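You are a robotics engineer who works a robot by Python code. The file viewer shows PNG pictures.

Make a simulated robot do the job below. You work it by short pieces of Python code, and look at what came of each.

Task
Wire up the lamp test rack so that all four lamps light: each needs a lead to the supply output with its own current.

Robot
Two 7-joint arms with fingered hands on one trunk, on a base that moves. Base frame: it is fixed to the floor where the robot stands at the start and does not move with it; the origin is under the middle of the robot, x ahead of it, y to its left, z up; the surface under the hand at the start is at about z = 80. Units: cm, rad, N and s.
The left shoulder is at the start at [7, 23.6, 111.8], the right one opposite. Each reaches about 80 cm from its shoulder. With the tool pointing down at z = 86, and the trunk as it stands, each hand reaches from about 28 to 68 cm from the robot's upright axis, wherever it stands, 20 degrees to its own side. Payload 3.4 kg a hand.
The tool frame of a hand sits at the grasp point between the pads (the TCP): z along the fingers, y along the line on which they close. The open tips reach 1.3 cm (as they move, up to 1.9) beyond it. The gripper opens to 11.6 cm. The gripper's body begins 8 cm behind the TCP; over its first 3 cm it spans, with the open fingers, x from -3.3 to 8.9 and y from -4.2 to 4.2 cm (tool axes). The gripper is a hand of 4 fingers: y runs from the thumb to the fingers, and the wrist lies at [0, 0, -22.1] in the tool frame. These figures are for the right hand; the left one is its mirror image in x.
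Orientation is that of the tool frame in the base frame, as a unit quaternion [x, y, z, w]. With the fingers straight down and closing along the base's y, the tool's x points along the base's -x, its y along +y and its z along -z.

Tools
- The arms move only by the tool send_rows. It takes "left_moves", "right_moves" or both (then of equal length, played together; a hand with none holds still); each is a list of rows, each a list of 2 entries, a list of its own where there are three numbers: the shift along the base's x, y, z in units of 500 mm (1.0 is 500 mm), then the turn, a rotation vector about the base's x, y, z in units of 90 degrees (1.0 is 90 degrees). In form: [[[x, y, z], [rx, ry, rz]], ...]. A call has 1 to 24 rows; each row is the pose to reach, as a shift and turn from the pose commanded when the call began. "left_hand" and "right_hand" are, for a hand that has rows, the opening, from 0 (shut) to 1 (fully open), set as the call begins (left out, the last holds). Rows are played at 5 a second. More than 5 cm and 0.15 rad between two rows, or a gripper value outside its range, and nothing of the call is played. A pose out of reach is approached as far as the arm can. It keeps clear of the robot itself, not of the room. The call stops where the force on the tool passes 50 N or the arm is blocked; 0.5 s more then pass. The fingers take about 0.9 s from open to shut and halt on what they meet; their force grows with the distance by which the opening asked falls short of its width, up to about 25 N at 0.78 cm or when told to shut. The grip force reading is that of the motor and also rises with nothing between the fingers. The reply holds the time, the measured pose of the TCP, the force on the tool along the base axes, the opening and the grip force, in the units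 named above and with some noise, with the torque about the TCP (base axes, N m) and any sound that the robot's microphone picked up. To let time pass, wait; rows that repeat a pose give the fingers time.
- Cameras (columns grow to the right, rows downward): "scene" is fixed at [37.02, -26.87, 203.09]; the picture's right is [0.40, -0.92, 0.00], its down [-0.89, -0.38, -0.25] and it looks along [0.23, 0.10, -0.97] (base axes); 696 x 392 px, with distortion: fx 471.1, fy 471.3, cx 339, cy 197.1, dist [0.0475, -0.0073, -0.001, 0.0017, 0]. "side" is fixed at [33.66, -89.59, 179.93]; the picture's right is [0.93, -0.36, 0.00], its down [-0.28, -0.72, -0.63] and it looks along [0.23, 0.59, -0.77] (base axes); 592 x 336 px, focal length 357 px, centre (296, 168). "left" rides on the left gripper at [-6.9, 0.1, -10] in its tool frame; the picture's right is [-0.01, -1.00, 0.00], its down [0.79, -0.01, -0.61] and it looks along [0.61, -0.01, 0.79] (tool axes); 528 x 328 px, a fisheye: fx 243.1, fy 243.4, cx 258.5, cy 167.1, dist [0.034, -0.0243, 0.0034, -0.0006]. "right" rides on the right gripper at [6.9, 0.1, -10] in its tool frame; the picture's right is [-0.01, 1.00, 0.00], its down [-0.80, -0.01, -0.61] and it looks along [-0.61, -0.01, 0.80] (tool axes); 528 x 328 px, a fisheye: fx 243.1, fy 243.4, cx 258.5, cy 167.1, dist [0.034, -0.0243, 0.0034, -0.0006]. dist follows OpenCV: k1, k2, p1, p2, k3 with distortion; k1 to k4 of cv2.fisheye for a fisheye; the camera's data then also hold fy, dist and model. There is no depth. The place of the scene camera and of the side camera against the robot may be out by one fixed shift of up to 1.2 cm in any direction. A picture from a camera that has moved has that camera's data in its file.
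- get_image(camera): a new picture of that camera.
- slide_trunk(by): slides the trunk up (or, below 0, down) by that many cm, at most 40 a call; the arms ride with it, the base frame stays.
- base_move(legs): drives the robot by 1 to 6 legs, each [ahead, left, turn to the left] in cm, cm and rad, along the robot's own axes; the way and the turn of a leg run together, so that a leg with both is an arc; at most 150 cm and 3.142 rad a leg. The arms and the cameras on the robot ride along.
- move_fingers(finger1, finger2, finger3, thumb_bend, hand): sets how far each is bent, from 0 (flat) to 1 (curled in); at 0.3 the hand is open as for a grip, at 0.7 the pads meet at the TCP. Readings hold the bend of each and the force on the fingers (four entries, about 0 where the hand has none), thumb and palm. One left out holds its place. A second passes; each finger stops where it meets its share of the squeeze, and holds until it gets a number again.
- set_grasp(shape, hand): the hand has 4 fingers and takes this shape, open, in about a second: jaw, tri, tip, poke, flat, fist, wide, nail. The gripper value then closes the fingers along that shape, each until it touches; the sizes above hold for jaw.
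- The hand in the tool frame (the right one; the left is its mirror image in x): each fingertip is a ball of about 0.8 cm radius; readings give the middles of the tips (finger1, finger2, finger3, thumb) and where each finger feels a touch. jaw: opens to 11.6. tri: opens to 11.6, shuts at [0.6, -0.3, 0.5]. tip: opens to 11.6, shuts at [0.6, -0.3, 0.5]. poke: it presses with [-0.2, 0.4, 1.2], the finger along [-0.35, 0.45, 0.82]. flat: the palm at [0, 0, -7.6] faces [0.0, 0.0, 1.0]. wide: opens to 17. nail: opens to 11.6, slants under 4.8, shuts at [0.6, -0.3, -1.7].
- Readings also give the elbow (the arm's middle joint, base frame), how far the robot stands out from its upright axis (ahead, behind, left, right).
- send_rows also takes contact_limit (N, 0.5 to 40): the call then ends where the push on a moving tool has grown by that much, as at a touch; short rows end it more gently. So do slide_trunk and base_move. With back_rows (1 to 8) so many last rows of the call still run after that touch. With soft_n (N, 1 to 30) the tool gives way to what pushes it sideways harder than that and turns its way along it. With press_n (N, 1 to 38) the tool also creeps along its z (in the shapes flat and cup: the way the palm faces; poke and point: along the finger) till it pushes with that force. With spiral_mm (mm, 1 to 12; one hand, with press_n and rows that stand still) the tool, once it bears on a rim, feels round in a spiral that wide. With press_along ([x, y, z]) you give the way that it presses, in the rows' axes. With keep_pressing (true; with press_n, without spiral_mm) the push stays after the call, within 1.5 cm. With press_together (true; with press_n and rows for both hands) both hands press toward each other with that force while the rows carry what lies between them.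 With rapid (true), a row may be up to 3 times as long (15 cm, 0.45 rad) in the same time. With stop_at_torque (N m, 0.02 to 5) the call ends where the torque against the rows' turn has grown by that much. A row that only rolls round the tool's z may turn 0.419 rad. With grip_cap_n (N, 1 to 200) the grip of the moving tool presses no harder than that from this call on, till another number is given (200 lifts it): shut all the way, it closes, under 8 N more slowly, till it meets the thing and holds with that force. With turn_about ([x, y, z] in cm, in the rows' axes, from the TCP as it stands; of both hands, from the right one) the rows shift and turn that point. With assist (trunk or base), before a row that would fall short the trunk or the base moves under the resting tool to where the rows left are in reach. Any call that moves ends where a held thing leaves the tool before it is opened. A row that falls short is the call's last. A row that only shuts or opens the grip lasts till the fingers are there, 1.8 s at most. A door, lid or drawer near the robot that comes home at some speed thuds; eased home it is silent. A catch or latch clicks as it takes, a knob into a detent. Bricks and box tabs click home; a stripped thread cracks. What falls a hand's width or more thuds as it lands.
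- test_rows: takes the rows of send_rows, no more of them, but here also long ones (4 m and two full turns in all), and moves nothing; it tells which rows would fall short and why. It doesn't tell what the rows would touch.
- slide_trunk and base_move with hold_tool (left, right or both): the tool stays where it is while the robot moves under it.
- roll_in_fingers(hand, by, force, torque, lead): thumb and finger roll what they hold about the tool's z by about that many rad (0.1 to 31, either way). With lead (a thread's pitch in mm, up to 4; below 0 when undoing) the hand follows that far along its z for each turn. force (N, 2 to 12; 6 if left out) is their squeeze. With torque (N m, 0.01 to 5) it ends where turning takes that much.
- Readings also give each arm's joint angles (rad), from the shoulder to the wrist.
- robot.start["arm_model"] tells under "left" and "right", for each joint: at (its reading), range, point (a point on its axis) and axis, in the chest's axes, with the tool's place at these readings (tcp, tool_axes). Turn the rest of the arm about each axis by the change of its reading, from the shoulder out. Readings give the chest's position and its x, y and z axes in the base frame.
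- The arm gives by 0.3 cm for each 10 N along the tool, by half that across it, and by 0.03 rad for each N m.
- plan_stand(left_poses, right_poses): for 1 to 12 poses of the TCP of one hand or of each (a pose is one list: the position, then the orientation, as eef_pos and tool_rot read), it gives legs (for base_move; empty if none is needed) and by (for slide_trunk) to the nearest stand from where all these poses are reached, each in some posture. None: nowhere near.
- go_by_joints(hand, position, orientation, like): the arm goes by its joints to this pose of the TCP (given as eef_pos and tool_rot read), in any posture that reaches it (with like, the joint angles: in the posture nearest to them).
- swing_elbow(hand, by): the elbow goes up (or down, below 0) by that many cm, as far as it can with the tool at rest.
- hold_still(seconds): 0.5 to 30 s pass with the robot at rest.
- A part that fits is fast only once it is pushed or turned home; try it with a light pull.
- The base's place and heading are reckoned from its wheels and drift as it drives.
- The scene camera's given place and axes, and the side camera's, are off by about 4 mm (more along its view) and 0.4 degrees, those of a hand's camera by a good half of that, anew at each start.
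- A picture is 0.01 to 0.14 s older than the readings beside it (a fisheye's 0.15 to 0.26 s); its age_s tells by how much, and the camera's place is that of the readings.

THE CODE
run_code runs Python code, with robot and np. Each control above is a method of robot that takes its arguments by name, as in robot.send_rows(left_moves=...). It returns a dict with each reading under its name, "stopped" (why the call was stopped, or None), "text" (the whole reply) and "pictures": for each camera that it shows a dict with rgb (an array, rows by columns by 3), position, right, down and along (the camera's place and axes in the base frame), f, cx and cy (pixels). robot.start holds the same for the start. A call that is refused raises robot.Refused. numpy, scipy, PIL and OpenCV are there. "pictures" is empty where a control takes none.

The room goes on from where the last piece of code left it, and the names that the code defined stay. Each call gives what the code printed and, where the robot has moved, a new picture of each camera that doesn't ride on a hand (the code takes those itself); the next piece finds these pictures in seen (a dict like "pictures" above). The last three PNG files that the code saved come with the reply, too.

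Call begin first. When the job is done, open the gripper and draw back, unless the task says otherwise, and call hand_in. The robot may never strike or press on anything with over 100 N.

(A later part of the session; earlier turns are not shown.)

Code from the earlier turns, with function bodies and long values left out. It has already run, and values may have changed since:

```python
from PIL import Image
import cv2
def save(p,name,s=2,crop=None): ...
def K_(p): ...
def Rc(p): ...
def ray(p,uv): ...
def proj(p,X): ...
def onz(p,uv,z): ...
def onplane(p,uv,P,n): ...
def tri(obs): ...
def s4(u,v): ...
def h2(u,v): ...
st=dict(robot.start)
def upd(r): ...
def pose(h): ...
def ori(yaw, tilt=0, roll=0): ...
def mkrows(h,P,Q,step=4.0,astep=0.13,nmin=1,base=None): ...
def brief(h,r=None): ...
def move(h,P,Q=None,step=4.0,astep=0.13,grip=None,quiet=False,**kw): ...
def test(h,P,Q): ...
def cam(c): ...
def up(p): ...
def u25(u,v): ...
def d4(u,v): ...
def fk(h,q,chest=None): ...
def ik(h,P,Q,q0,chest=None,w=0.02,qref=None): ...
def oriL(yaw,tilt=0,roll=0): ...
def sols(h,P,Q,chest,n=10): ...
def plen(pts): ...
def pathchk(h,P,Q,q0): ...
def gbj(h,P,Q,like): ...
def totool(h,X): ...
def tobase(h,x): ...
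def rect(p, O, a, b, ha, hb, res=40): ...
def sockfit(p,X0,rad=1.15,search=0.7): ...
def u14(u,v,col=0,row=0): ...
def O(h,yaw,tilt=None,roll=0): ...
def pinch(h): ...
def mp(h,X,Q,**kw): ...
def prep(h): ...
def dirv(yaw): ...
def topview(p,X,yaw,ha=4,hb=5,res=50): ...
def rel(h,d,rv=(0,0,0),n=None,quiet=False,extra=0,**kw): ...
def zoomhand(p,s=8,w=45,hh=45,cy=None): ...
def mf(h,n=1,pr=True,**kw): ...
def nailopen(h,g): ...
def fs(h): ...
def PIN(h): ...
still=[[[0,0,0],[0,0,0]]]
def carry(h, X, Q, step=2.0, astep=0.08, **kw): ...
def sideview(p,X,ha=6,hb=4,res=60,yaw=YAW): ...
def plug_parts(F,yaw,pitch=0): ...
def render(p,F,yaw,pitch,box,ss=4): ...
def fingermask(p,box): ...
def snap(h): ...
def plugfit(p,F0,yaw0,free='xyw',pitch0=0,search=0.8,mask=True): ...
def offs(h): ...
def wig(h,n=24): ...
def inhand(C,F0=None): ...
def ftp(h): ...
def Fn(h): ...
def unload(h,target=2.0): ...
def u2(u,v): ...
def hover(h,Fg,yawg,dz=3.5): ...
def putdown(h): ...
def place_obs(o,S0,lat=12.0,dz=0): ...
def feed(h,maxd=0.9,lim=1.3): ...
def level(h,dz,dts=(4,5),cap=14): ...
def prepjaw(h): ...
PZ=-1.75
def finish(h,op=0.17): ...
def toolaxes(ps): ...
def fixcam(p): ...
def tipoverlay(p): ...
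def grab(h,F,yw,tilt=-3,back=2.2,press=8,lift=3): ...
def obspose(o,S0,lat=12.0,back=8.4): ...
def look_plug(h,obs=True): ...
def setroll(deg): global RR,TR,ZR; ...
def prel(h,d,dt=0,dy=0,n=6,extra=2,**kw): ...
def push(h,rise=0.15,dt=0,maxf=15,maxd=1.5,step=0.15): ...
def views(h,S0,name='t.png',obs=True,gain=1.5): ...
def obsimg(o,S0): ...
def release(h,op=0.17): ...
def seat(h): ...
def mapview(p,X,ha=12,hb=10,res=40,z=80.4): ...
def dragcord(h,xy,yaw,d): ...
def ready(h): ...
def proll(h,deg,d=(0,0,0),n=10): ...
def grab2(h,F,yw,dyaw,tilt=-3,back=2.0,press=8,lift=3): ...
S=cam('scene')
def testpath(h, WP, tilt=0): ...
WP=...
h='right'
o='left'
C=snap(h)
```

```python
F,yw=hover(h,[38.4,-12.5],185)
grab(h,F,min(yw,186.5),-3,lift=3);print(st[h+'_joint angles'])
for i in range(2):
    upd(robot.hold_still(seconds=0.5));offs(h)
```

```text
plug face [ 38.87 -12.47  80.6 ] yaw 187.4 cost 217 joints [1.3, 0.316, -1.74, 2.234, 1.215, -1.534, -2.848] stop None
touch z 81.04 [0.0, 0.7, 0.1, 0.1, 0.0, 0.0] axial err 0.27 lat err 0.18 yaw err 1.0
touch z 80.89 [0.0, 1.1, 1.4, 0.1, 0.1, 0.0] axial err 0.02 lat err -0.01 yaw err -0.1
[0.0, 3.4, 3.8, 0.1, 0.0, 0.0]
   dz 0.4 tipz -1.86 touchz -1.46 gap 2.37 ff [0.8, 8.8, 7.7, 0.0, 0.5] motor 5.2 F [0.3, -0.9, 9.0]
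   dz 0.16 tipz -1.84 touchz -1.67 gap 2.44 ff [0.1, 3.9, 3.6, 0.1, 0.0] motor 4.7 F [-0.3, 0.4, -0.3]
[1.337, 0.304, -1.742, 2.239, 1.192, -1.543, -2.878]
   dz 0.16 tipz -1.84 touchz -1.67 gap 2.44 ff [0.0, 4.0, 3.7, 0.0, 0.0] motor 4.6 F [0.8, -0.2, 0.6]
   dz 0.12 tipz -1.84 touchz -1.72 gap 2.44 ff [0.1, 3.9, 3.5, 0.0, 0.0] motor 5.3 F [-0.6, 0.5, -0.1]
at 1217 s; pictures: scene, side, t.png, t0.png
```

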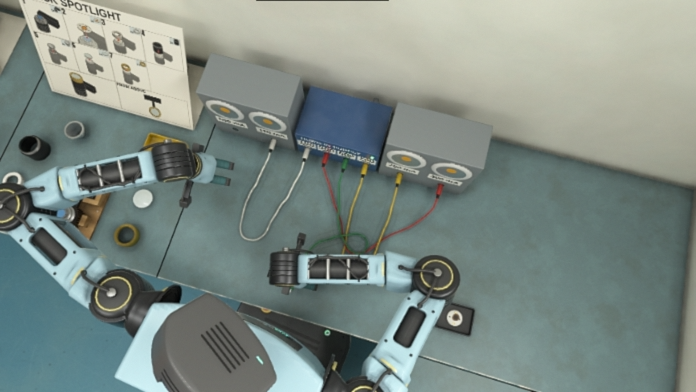

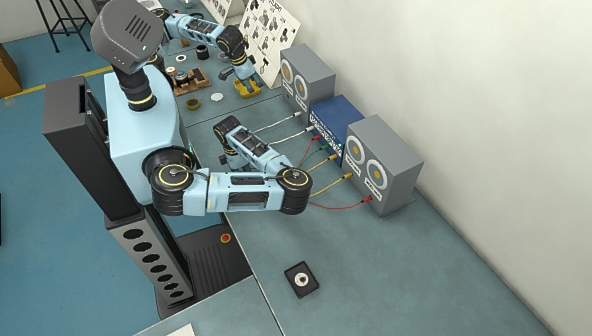

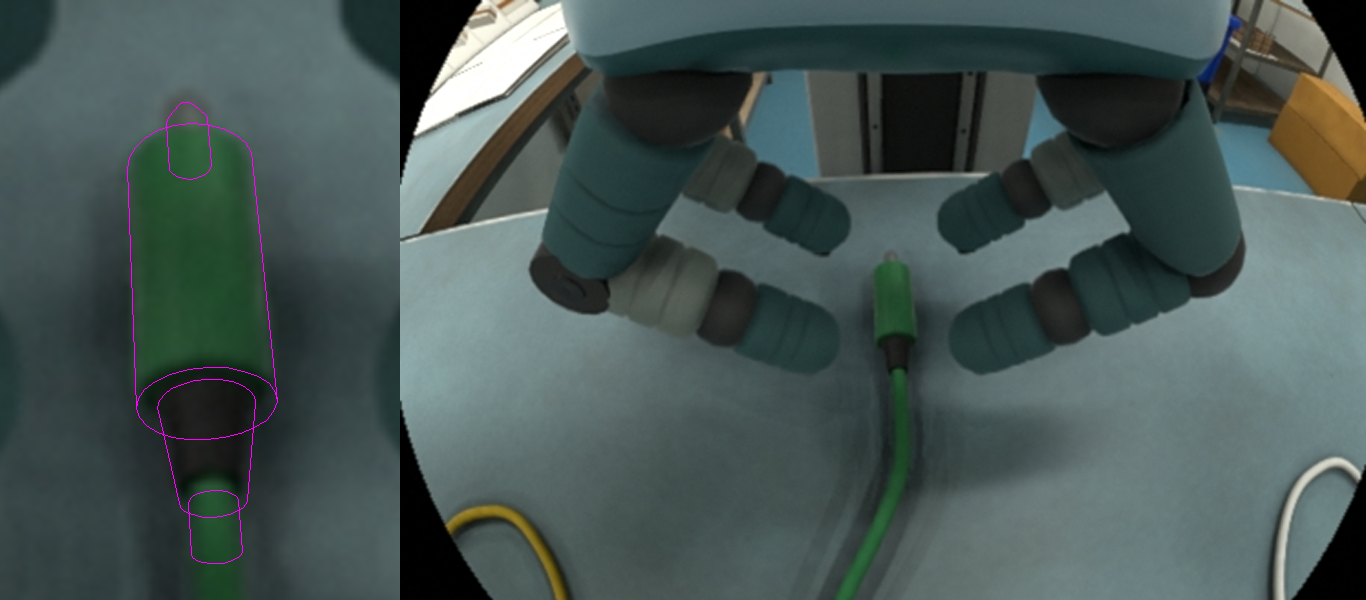

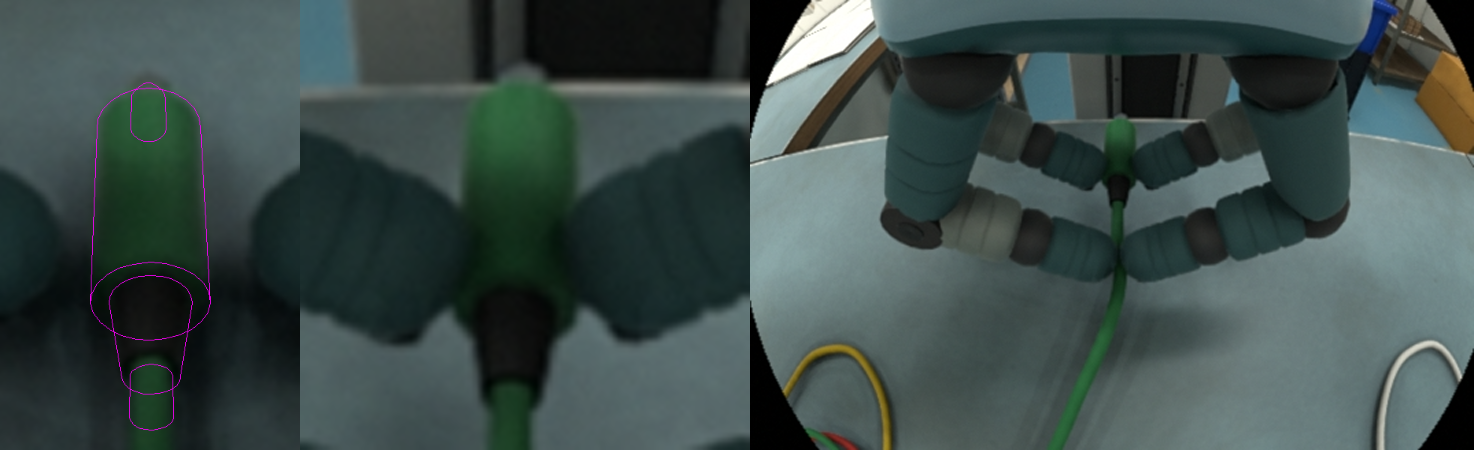

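```python
WP=[([45,-11,92],160),([51,-12,99],115),([56,-18,105],65),([58,-26,107],10),([57,-34,104],-45)]
if testpath(h,WP[:3]):
    for P,y in WP:
        r=carry(h,P,O(h,y,0),step=1.6,astep=0.08);offs(h)
        if min(st[h+'_finger forces'][1:3])<1 or r['stopped']: break
print(st[h+'_joint angles'])
C=snap(h);Image.fromarray(cv2.resize(up(C),(1320,820),interpolation=cv2.INTER_CUBIC)).save('t0.png')
S=cam('scene');Image.fromarray(mapview(S,[56,-20],30,26,16,80.3)).save('t.png')
```

```text
every row is in reach
right fingertips at the last pose, as now bent (base frame): [[53.6, -21.1, 105.0], [55.0, -17.6, 105.1], [57.2, -18.6, 105.1], [55.2, -21.9, 105.0]]
right pinch [ 45.09 -10.9   91.85] F [0.0, 0.2, 0.0] ff [0.1, 3.9, 3.6, 0.0] stop None
   dz 0.16 tipz -1.84 touchz -1.67 gap 2.44 ff [0.1, 3.9, 3.6, 0.0, 0.0] motor 5.3 F [0.0, 0.2, 0.0]
right pinch [ 51.16 -12.23  98.98] F [-0.3, -0.5, -0.2] ff [0.0, 3.8, 3.7, 0.0] stop None
   dz 0.19 tipz -1.84 touchz -1.65 gap 2.44 ff [0.0, 3.8, 3.7, 0.0, 0.0] motor 4.8 F [-0.3, -0.5, -0.2]
right pinch [ 55.94 -18.1  105.3 ] F [-1.1, 0.1, -0.3] ff [0.0, 3.9, 3.5, 0.1] stop None
   dz 0.16 tipz -1.84 touchz -1.67 gap 2.44 ff [0.0, 3.9, 3.5, 0.1, 0.0] motor 5.1 F [-1.1, 0.1, -0.3]
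right pinch [ 57.77 -25.95 106.84] F [-0.1, 0.1, 0.0] ff [0.1, 3.9, 3.5, 0.0] stop None
   dz 0.18 tipz -1.84 touchz -1.66 gap 2.44 ff [0.1, 3.9, 3.5, 0.0, 0.1] motor 5.4 F [-0.1, 0.1, 0.0]
right pinch [ 57.29 -33.82 103.95] F [-0.3, 1.2, 0.4] ff [0.1, 3.7, 3.5, 0.0] stop None
   dz 0.15 tipz -1.84 touchz -1.69 gap 2.44 ff [0.1, 3.7, 3.5, 0.0, 0.0] motor 4.6 F [-0.3, 1.2, 0.4]
[1.796, 1.047, -1.468, 2.135, 1.822, -1.761, 0.333]
at 1231 s; pictures: scene, side, t0.png, t.png
```

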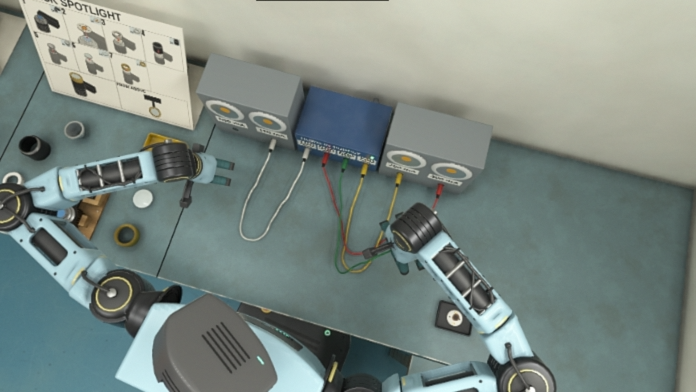

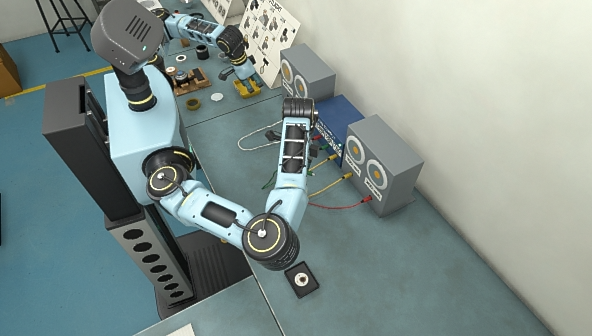

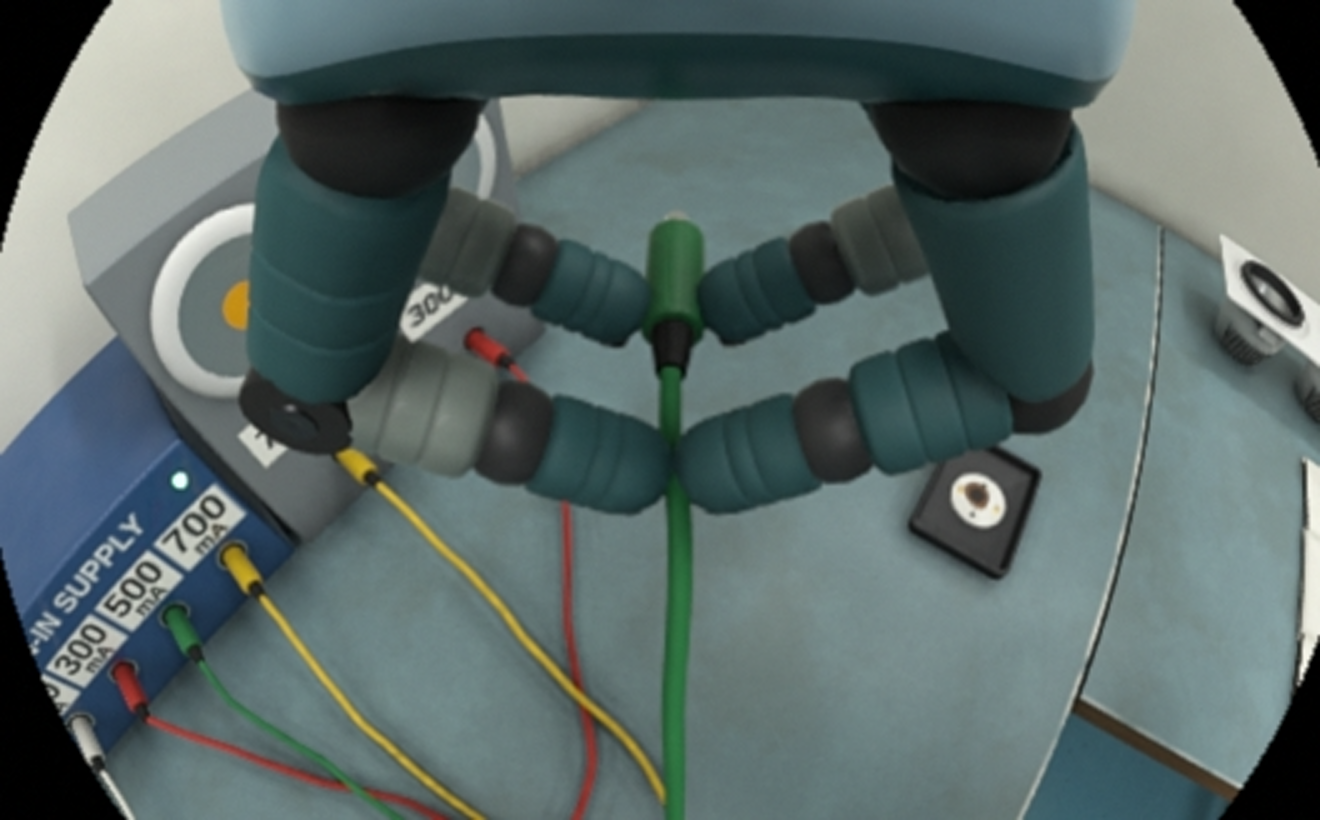

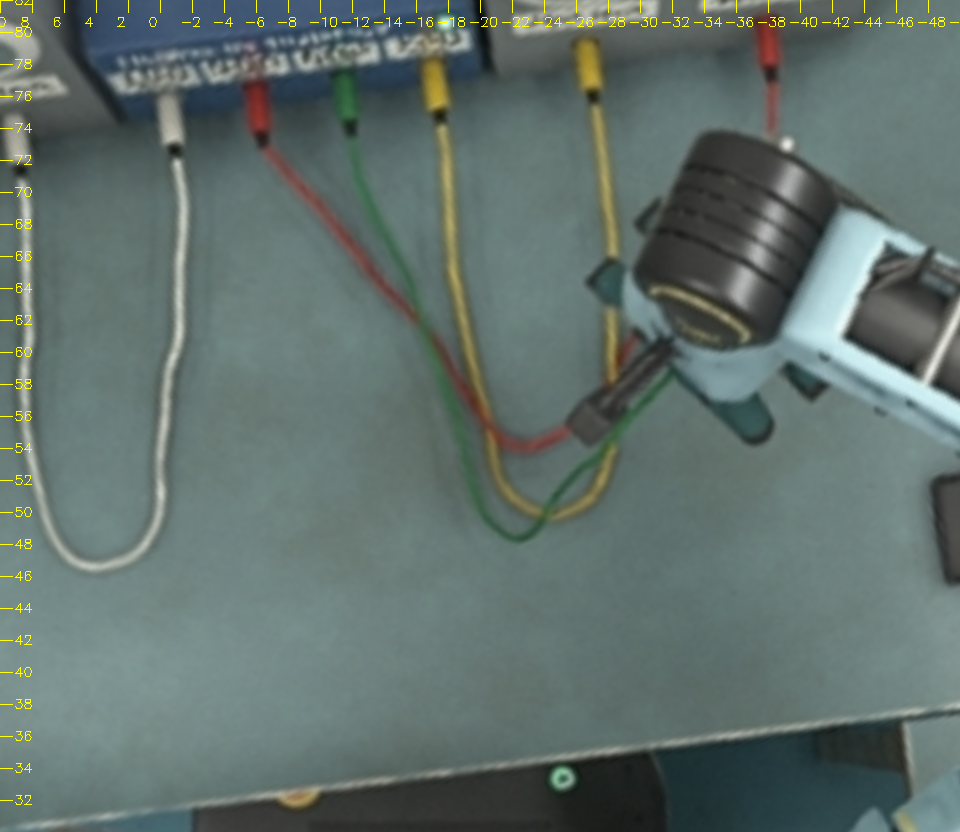

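```python
for P,y in [([59,-39,96],-55),([61,-43,88],-62),([62,-44.5,83],-63)]:
    r=carry(h,P,O(h,y,0),step=1.4,astep=0.08)
offs(h)
C=snap(h);Image.fromarray(cv2.resize(up(C),(1320,820),interpolation=cv2.INTER_CUBIC)).save('t0.png')
S=cam('scene');Image.fromarray(mapview(S,[56,-30],30,26,16,80.3)).save('t.png')
```

```text
right pinch [ 58.77 -39.18  96.02] F [-0.4, -0.2, -0.5] ff [0.0, 3.8, 3.4, 0.1] stop None
right pinch [ 61.23 -43.08  87.97] F [-0.9, -0.3, -0.1] ff [0.1, 3.7, 3.2, 0.0] stop None
right pinch [ 61.92 -44.26  83.16] F [-0.8, 0.2, -0.2] ff [0.1, 3.6, 3.0, 0.0] stop None
   dz 0.21 tipz -1.84 touchz -1.63 gap 2.44 ff [0.1, 3.6, 3.0, 0.0, 0.0] motor 5.4 F [-0.8, 0.2, -0.2]
at 1237 s; pictures: scene, side, t0.png, t.png
```

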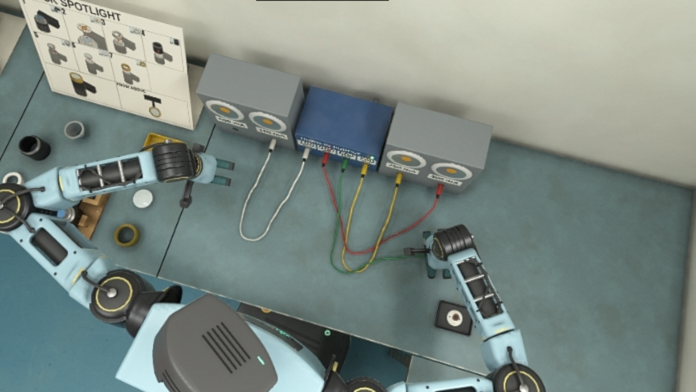

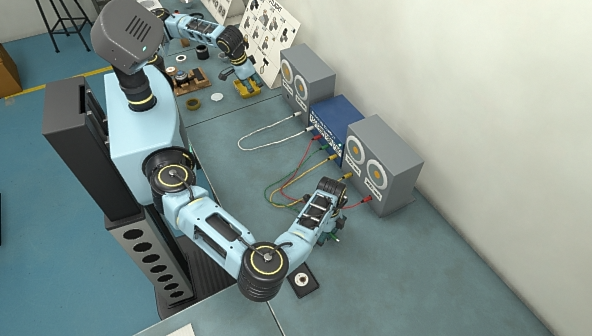

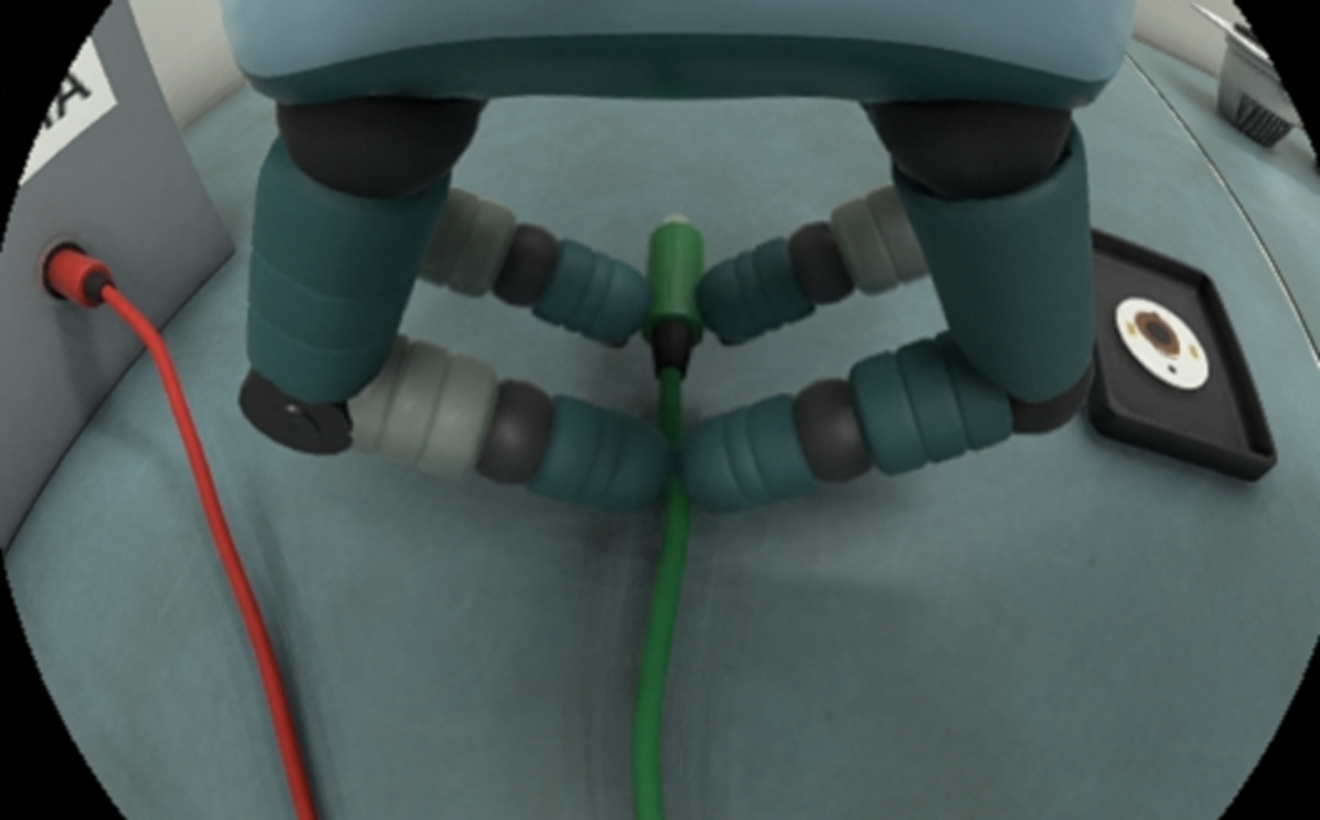

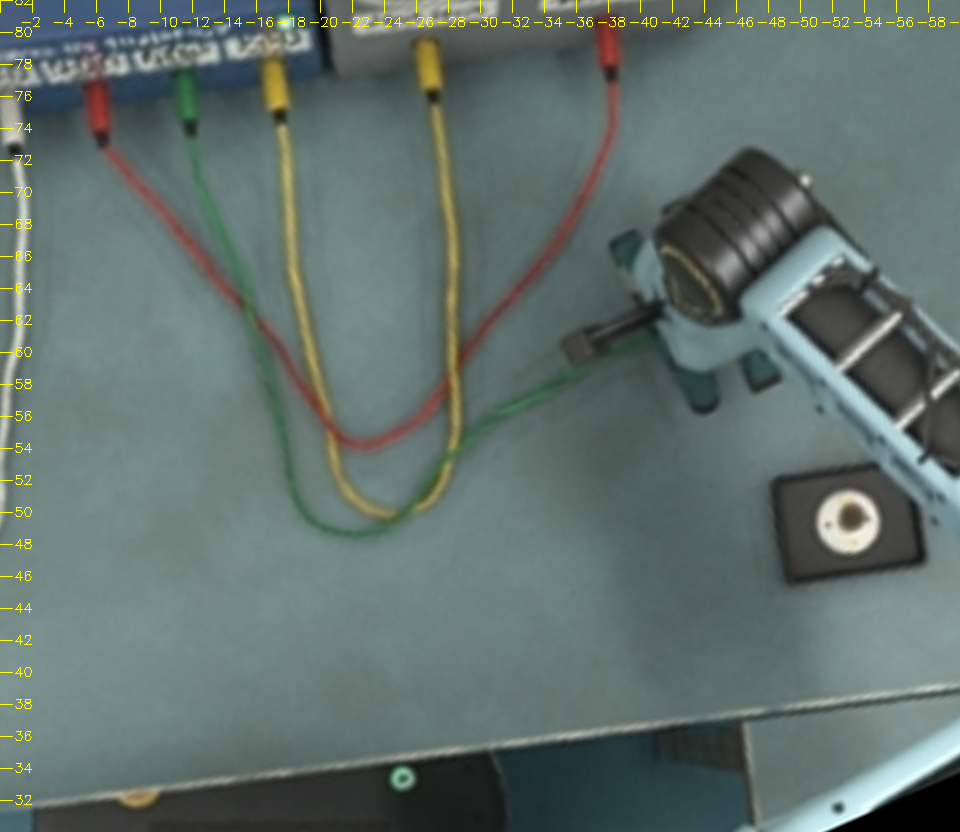

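```python
carry(h,[63.5,-48,82.5],O(h,-65,0),step=1.0)
Fg,yg=putdown(h);print(Fg,yg)
ready(h)
F,yw=hover(h,Fg[:2],yg)
```

```text
right pinch [ 63.44 -48.1   82.47] F [-0.7, -0.3, -0.6] ff [0.1, 3.5, 3.1, 0.1] stop None
right pinch [ 63.43 -48.24  80.98] F [-0.4, -0.3, 0.4] ff [0.0, 3.8, 3.3, 0.0, 0.0, 0.0] stop stopped in row 6 (right hand): the force on the tool changed by as much as was asked; the commanded pose now lies on the row's line, as far along as the tool got
[ 64.23 -50.01  80.94] -64.93354034736836
[[1.81, 2.02, -1.75], [-1.9, 1.93, -1.77], [-1.88, -1.95, -1.66], [1.94, -2.05, -1.71]] [0.67, 0.67, 0.67, 0.48]
plug face [ 64.08 -49.95  80.6 ] yaw -56.3 cost 490 joints [1.456, 1.218, -1.724, 1.773, 1.475, -1.325, 0.134] stop None
at 1250 s; pictures: scene, side, t.png
```

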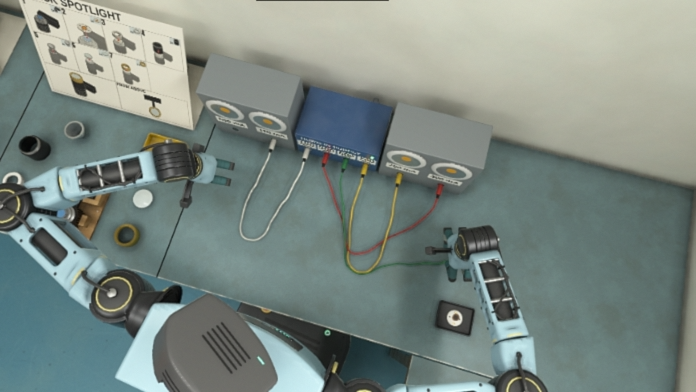

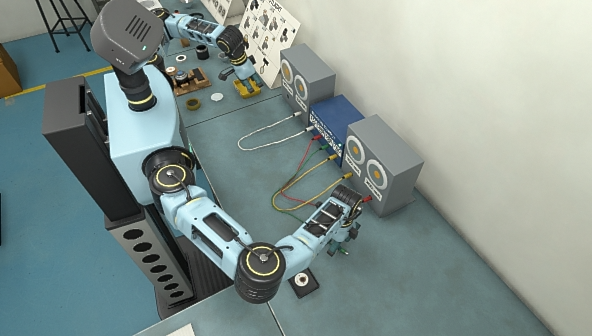

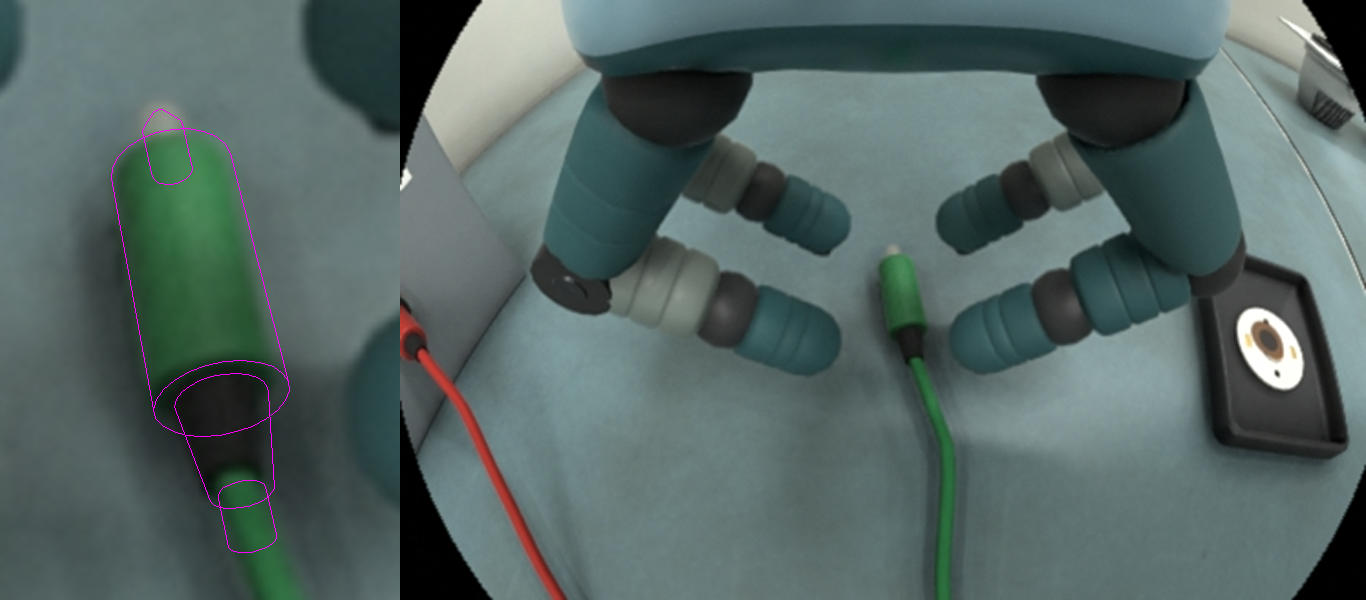

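```python
H0=yw;F0=F.copy()
Xr=F0-2.1*dirv(H0);Xr[2]=0
rel(h,[0,0,4],n=2,quiet=True)
def revpose(y,z,tilt=3):
    Q=O(h,y,tilt);return Xr+[0,0,z]-Q.apply([1.9,0,PZ]),Q
for y in (-10,45,90,110):
    P,Q=revpose(y,87.5,0);move(h,P,Q,quiet=True)
print(st[h+'_joint angles'])
for y in (114,118,122):
    P,Q=revpose(y,81);print(y);test(h,P,Q)
```

```text
[1.393, 1.255, -1.555, 1.843, 1.471, -1.438, -2.896]
114
every row is in reach
right fingertips at the last pose, as now bent (base frame): [[61.2, -48.9, 80.9], [59.7, -45.4, 81.1], [63.2, -43.9, 81.1], [64.8, -47.3, 80.9]]
118
right hand would fall short: row 1 (row 1: joint 7 at its end (1 is at the shoulder); short by 2.0 cm and 0.052 rad; another posture of the arm reaches the last pose; with assist the robot looks for a place from which the rows are in reach)
right fingertips at the last pose, as now bent (base frame): [[61.2, -49.1, 80.9], [59.5, -45.7, 81.1], [62.9, -43.9, 81.1], [64.7, -47.2, 80.9]]
122
right hand would fall short: row 1 (row 1: joint 7 at its end (1 is at the shoulder); short by 3.2 cm and 0.105 rad; another posture of the arm reaches the last pose; with assist the robot looks for a place from which the rows are in reach)
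right fingertips at the last pose, as now bent (base frame): [[61.3, -49.2, 80.9], [59.4, -45.9, 81.1], [62.6, -43.9, 81.1], [64.7, -47.0, 80.9]]
at 1259 s; pictures: scene, side
```

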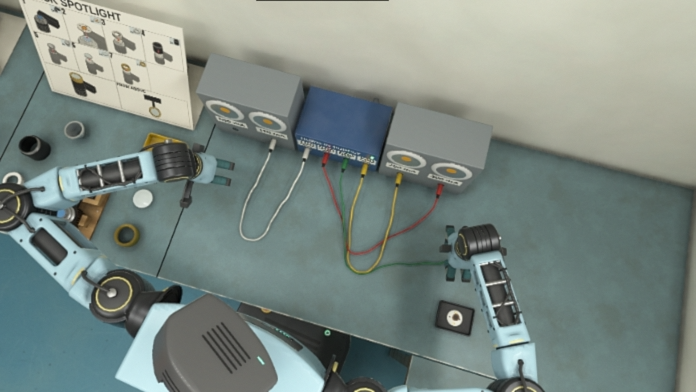

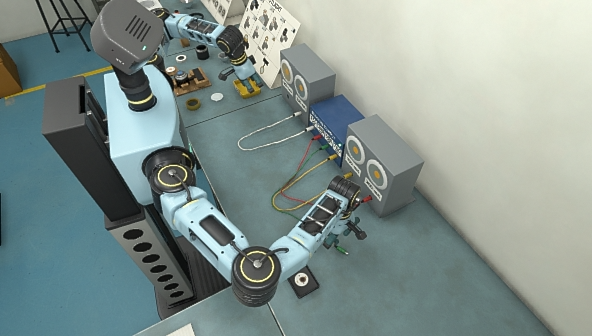

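```python
P,Q=revpose(113,82.0);move(h,P,Q,quiet=True,step=1.5)
rel(h,[0,0,-1.5],n=12,contact_limit=2.0)
print(st[h+'_finger forces'],st[h+'_joint angles'])
C=snap(h);Image.fromarray(cv2.resize(up(C),(1320,820),interpolation=cv2.INTER_CUBIC)).save('t0.png')
```

```text
right pinch [ 61.52 -44.65  81.18] F [0.2, -0.4, -0.2] ff [0.0, 0.0, 0.0, 0.0, 0.0, 0.1] stop stopped in row 11 (right hand): the force on the tool changed by as much as was asked; the commanded pose now lies on the row's line, as far along as the tool got
[0.0, 0.0, 0.0, 0.0, 0.0, 0.1] [1.264, 1.203, -1.59, 1.728, 1.464, -1.281, -3.011]
at 1264 s; pictures: scene, side, t0.png
```

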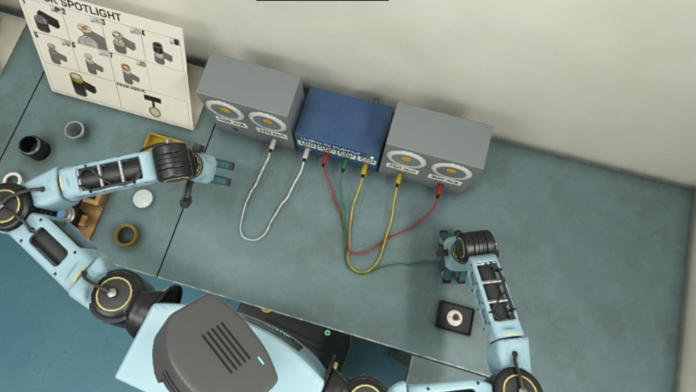

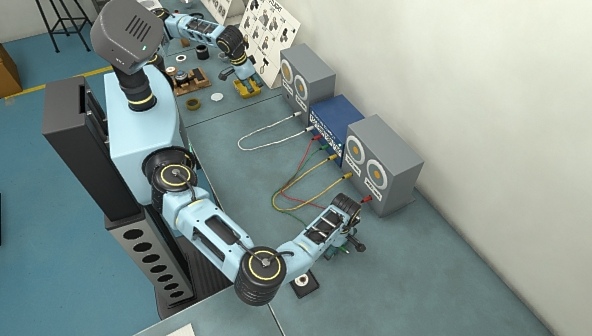

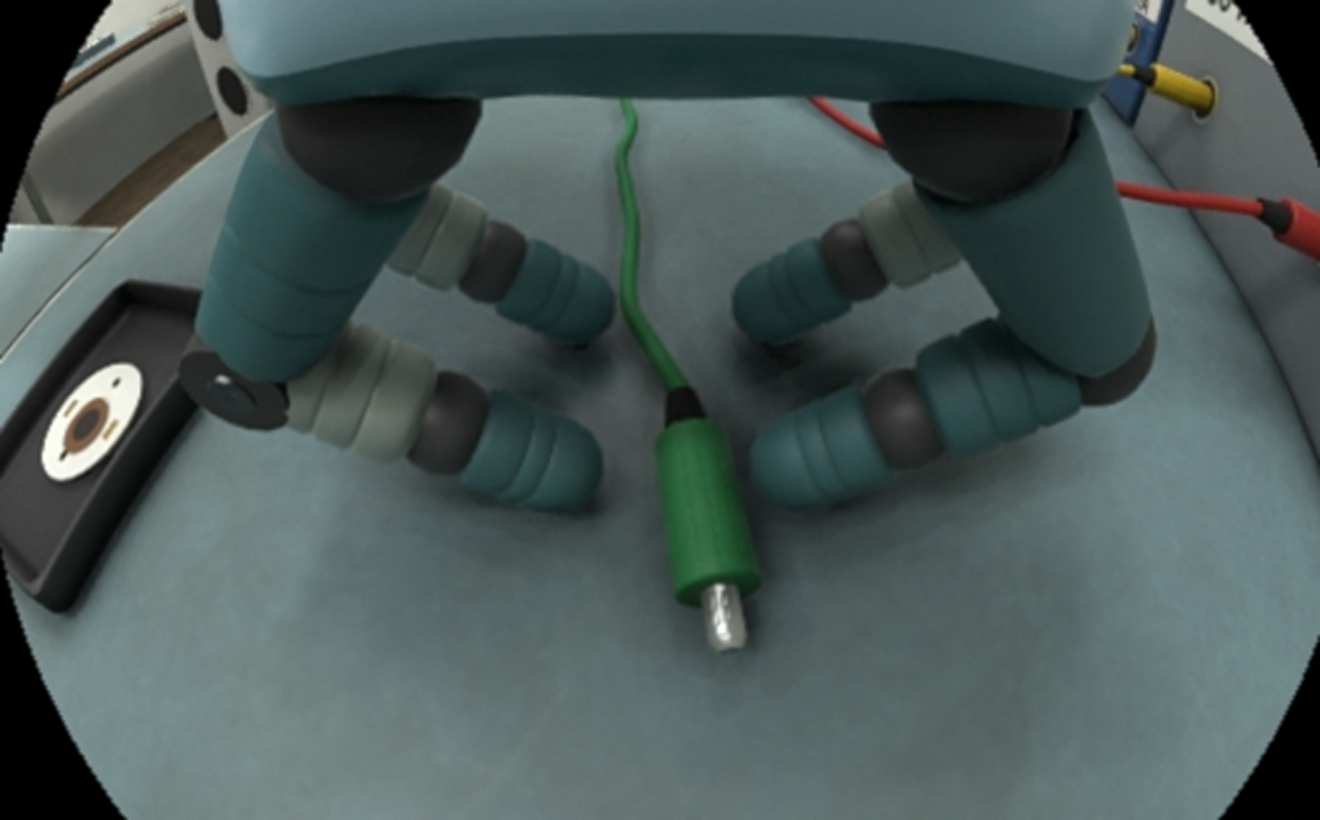

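```python
rel(h,0.2*dirv(23),rv=(0,0,-np.radians(1.5)),n=1,extra=1,quiet=True)
upd(robot.send_rows(**{h+'_moves':still*5},press_n=7));print(st[h+'_finger forces'],st[h+'_ft_force'],st['stopped'])
upd(robot.send_rows(**{h+'_moves':still*6,h+'_hand':0.0},press_n=7,grip_cap_n=5));print(st[h+'_finger forces'],st[h+'_ft_force'])
rel(h,[0,0,1.2],n=2,quiet=True);rel(h,[0,0,1.5],rv=(0,0,-0.1),n=3,quiet=True)
C=snap(h);print(st[h+'_finger forces'],st[h+'_fingertips'],st[h+'_touch'])
Image.fromarray(cv2.resize(up(C),(1320,820),interpolation=cv2.INTER_CUBIC)).save('t0.png')
```

```text
[3.7, 0.1, 0.1, 0.1, 4.1, 0.0] [-0.4, -0.8, 8.0] None
[5.3, 3.2, 0.1, 0.0, 6.0, 0.1] [0.5, 0.2, 8.3]
[3.3, 0.0, 0.1, 0.0, 3.3, 0.0] [[1.85, 1.22, -1.82], [-1.92, 0.67, -1.58], [-1.94, -0.63, -1.52], [1.89, -1.19, -1.84]] [[1.89, 0.59, -1.7], None, None, [1.93, -0.57, -1.74]]
at 1270 s; pictures: scene, side, t0.png
```

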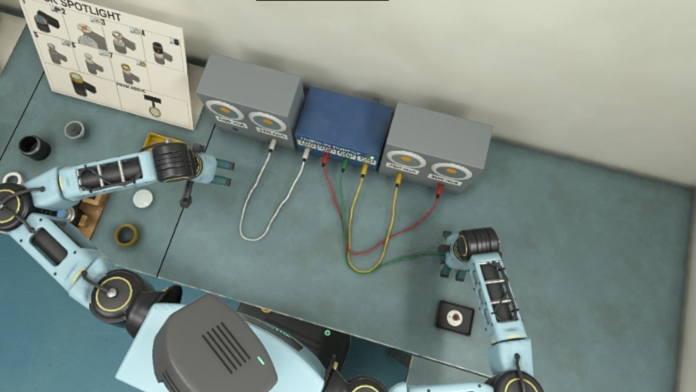

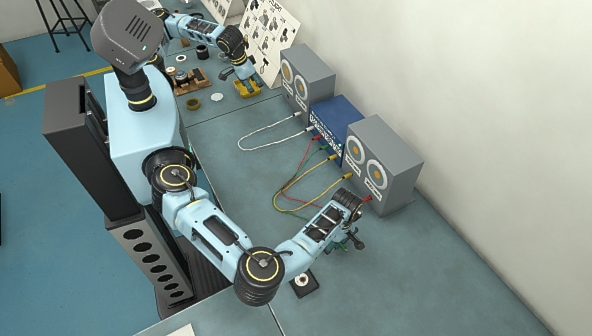

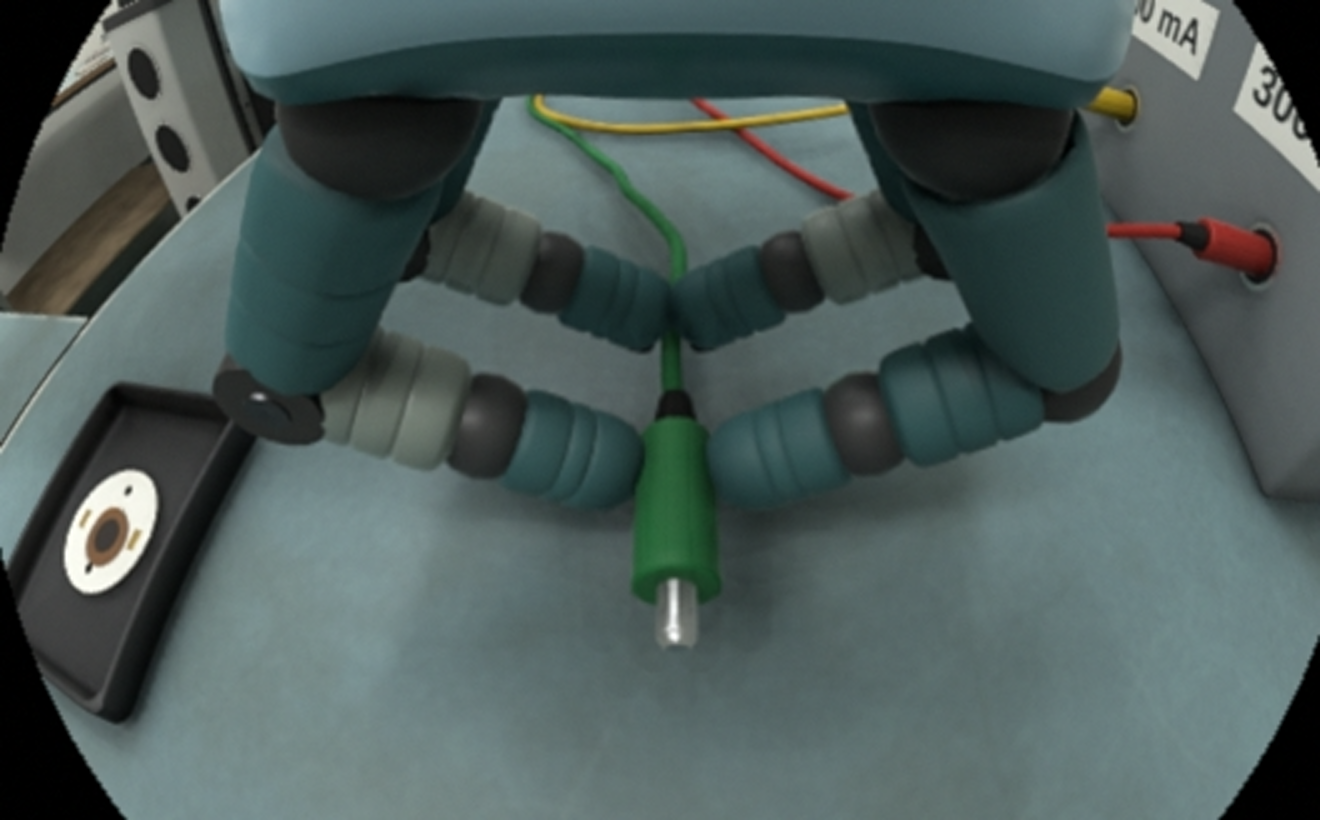

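```python
WP=[([57,-39,92],72),([54,-31,99],18),([50.5,-24,98],-38),([46.5,-16,91],-85),([45,-12,86],-102),([48,-9.5,83],-116)]
ok=testpath(h,WP[:3])
if ok:
    for P,y in WP:
        r=carry(h,P,O(h,y,1),step=1.6,astep=0.08)
        ff=st[h+'_finger forces'];print(ff,st[h+'_joint angles'][6])
        if min(ff[0],ff[4])<1 or r['stopped']: break
C=snap(h);Image.fromarray(cv2.resize(up(C),(1320,820),interpolation=cv2.INTER_CUBIC)).save('t0.png')
S=cam('scene');Image.fromarray(mapview(S,[56,-14],30,26,16,80.3)).save('t.png')
```

```text
every row is in reach
right fingertips at the last pose, as now bent (base frame): [[48.2, -20.7, 98.1], [50.9, -23.4, 97.9], [50.1, -24.4, 97.9], [46.7, -22.5, 98.1]]
right pinch [ 57.01 -39.04  91.87] F [-0.2, -0.3, 0.7] ff [3.2, 0.0, 0.0, 0.1] stop None
[3.2, 0.0, 0.0, 0.1, 3.2, 0.0] -1.991
right pinch [ 54.   -30.93  99.24] F [0.4, -0.7, -1.0] ff [3.2, 0.1, 0.1, 0.2] stop None
[3.2, 0.1, 0.1, 0.2, 3.1, 0.0] -0.644
right pinch [ 50.43 -23.98  97.9 ] F [0.4, 0.0, -0.6] ff [3.3, 0.1, 0.0, 0.1] stop None
[3.3, 0.1, 0.0, 0.1, 3.1, 0.0] 0.679
right pinch [ 46.66 -15.85  90.79] F [-0.7, 0.2, 0.7] ff [3.2, 0.1, 0.0, 0.0] stop None
[3.2, 0.1, 0.0, 0.0, 3.2, 0.0] 1.716
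right pinch [ 44.97 -12.14  86.09] F [-0.4, 1.1, 0.6] ff [3.0, 0.0, 0.0, 0.1] stop None
[3.0, 0.0, 0.0, 0.1, 3.0, 0.0] 2.066
right pinch [47.98 -9.3  83.15] F [0.5, 0.2, -0.2] ff [3.1, 0.0, 0.0, 0.0] stop None
[3.1, 0.0, 0.0, 0.0, 2.9, 0.0] 2.182
at 1285 s; pictures: scene, side, t0.png, t.png
```

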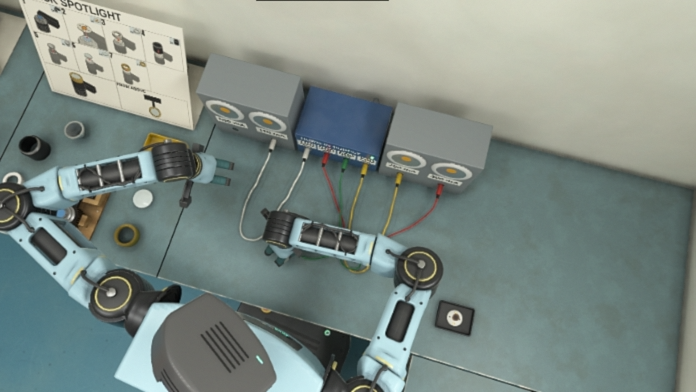

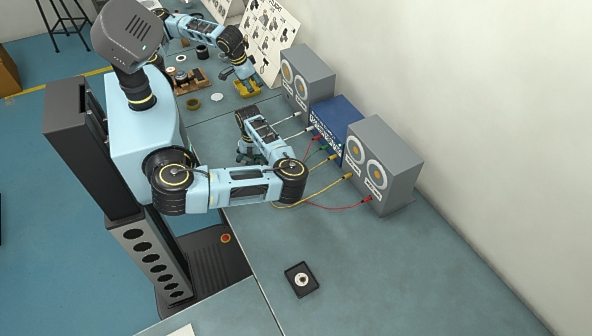

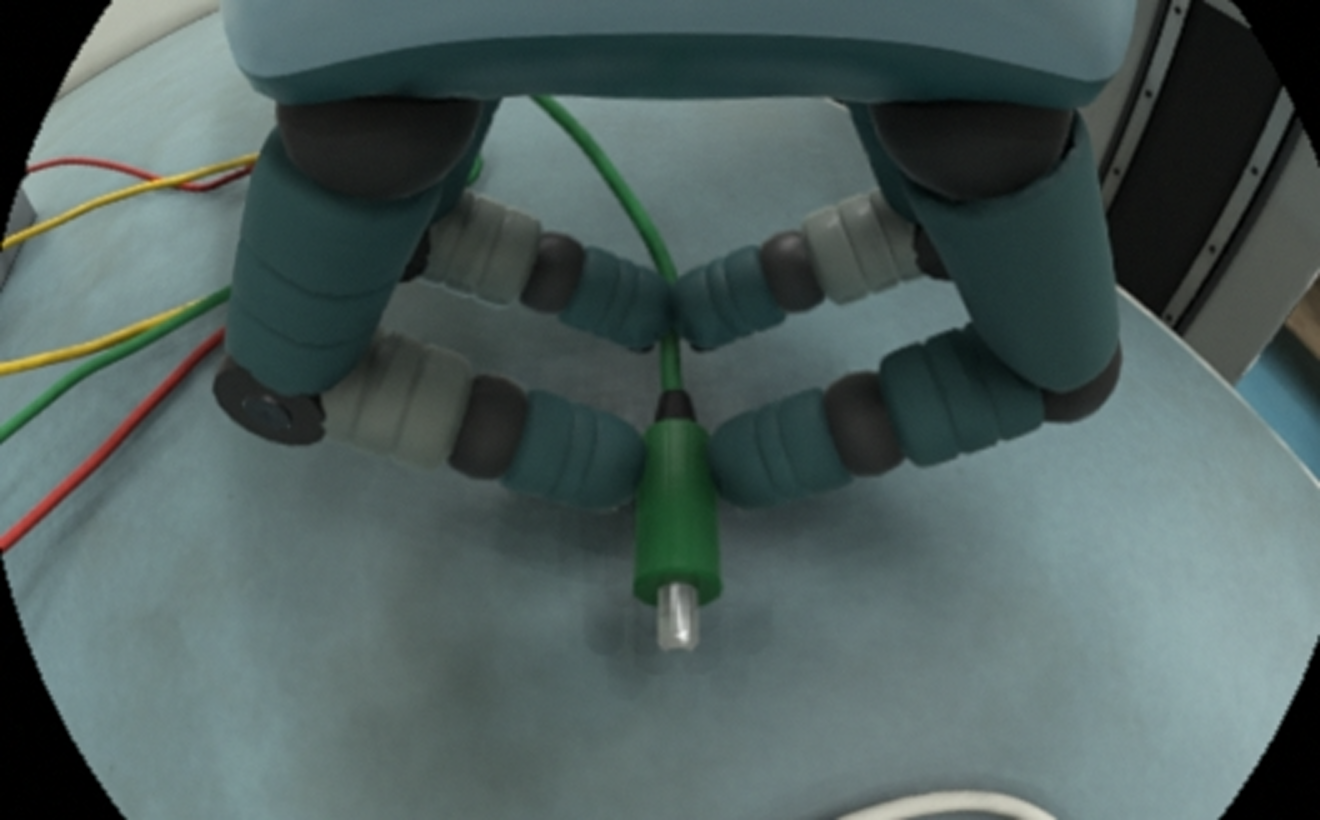

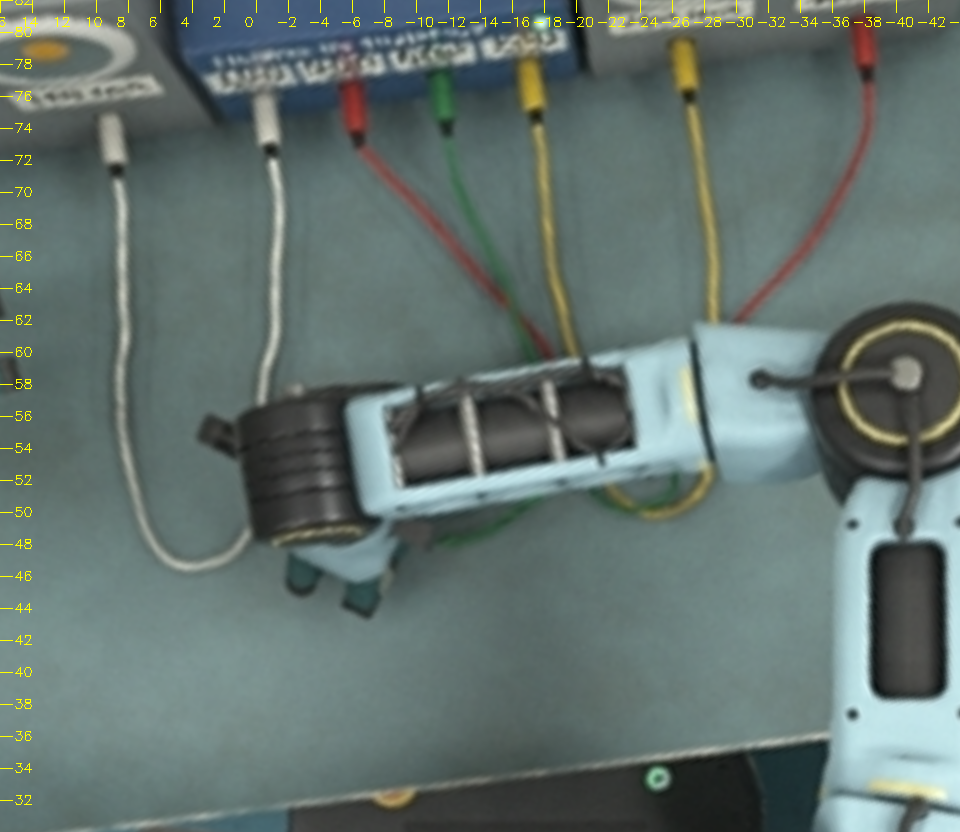

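```python
move(o,[60,10,93],O(o,-95,40),quiet=True)
Cl=snap(o);Image.fromarray(cv2.resize(up(Cl),(1584,984),interpolation=cv2.INTER_CUBIC)).save('t0.png')
save(cam('side'),'t.png',6,(220,120,370,230))
```

```text
at 1290 s; pictures: scene, side, t0.png, t.png
```

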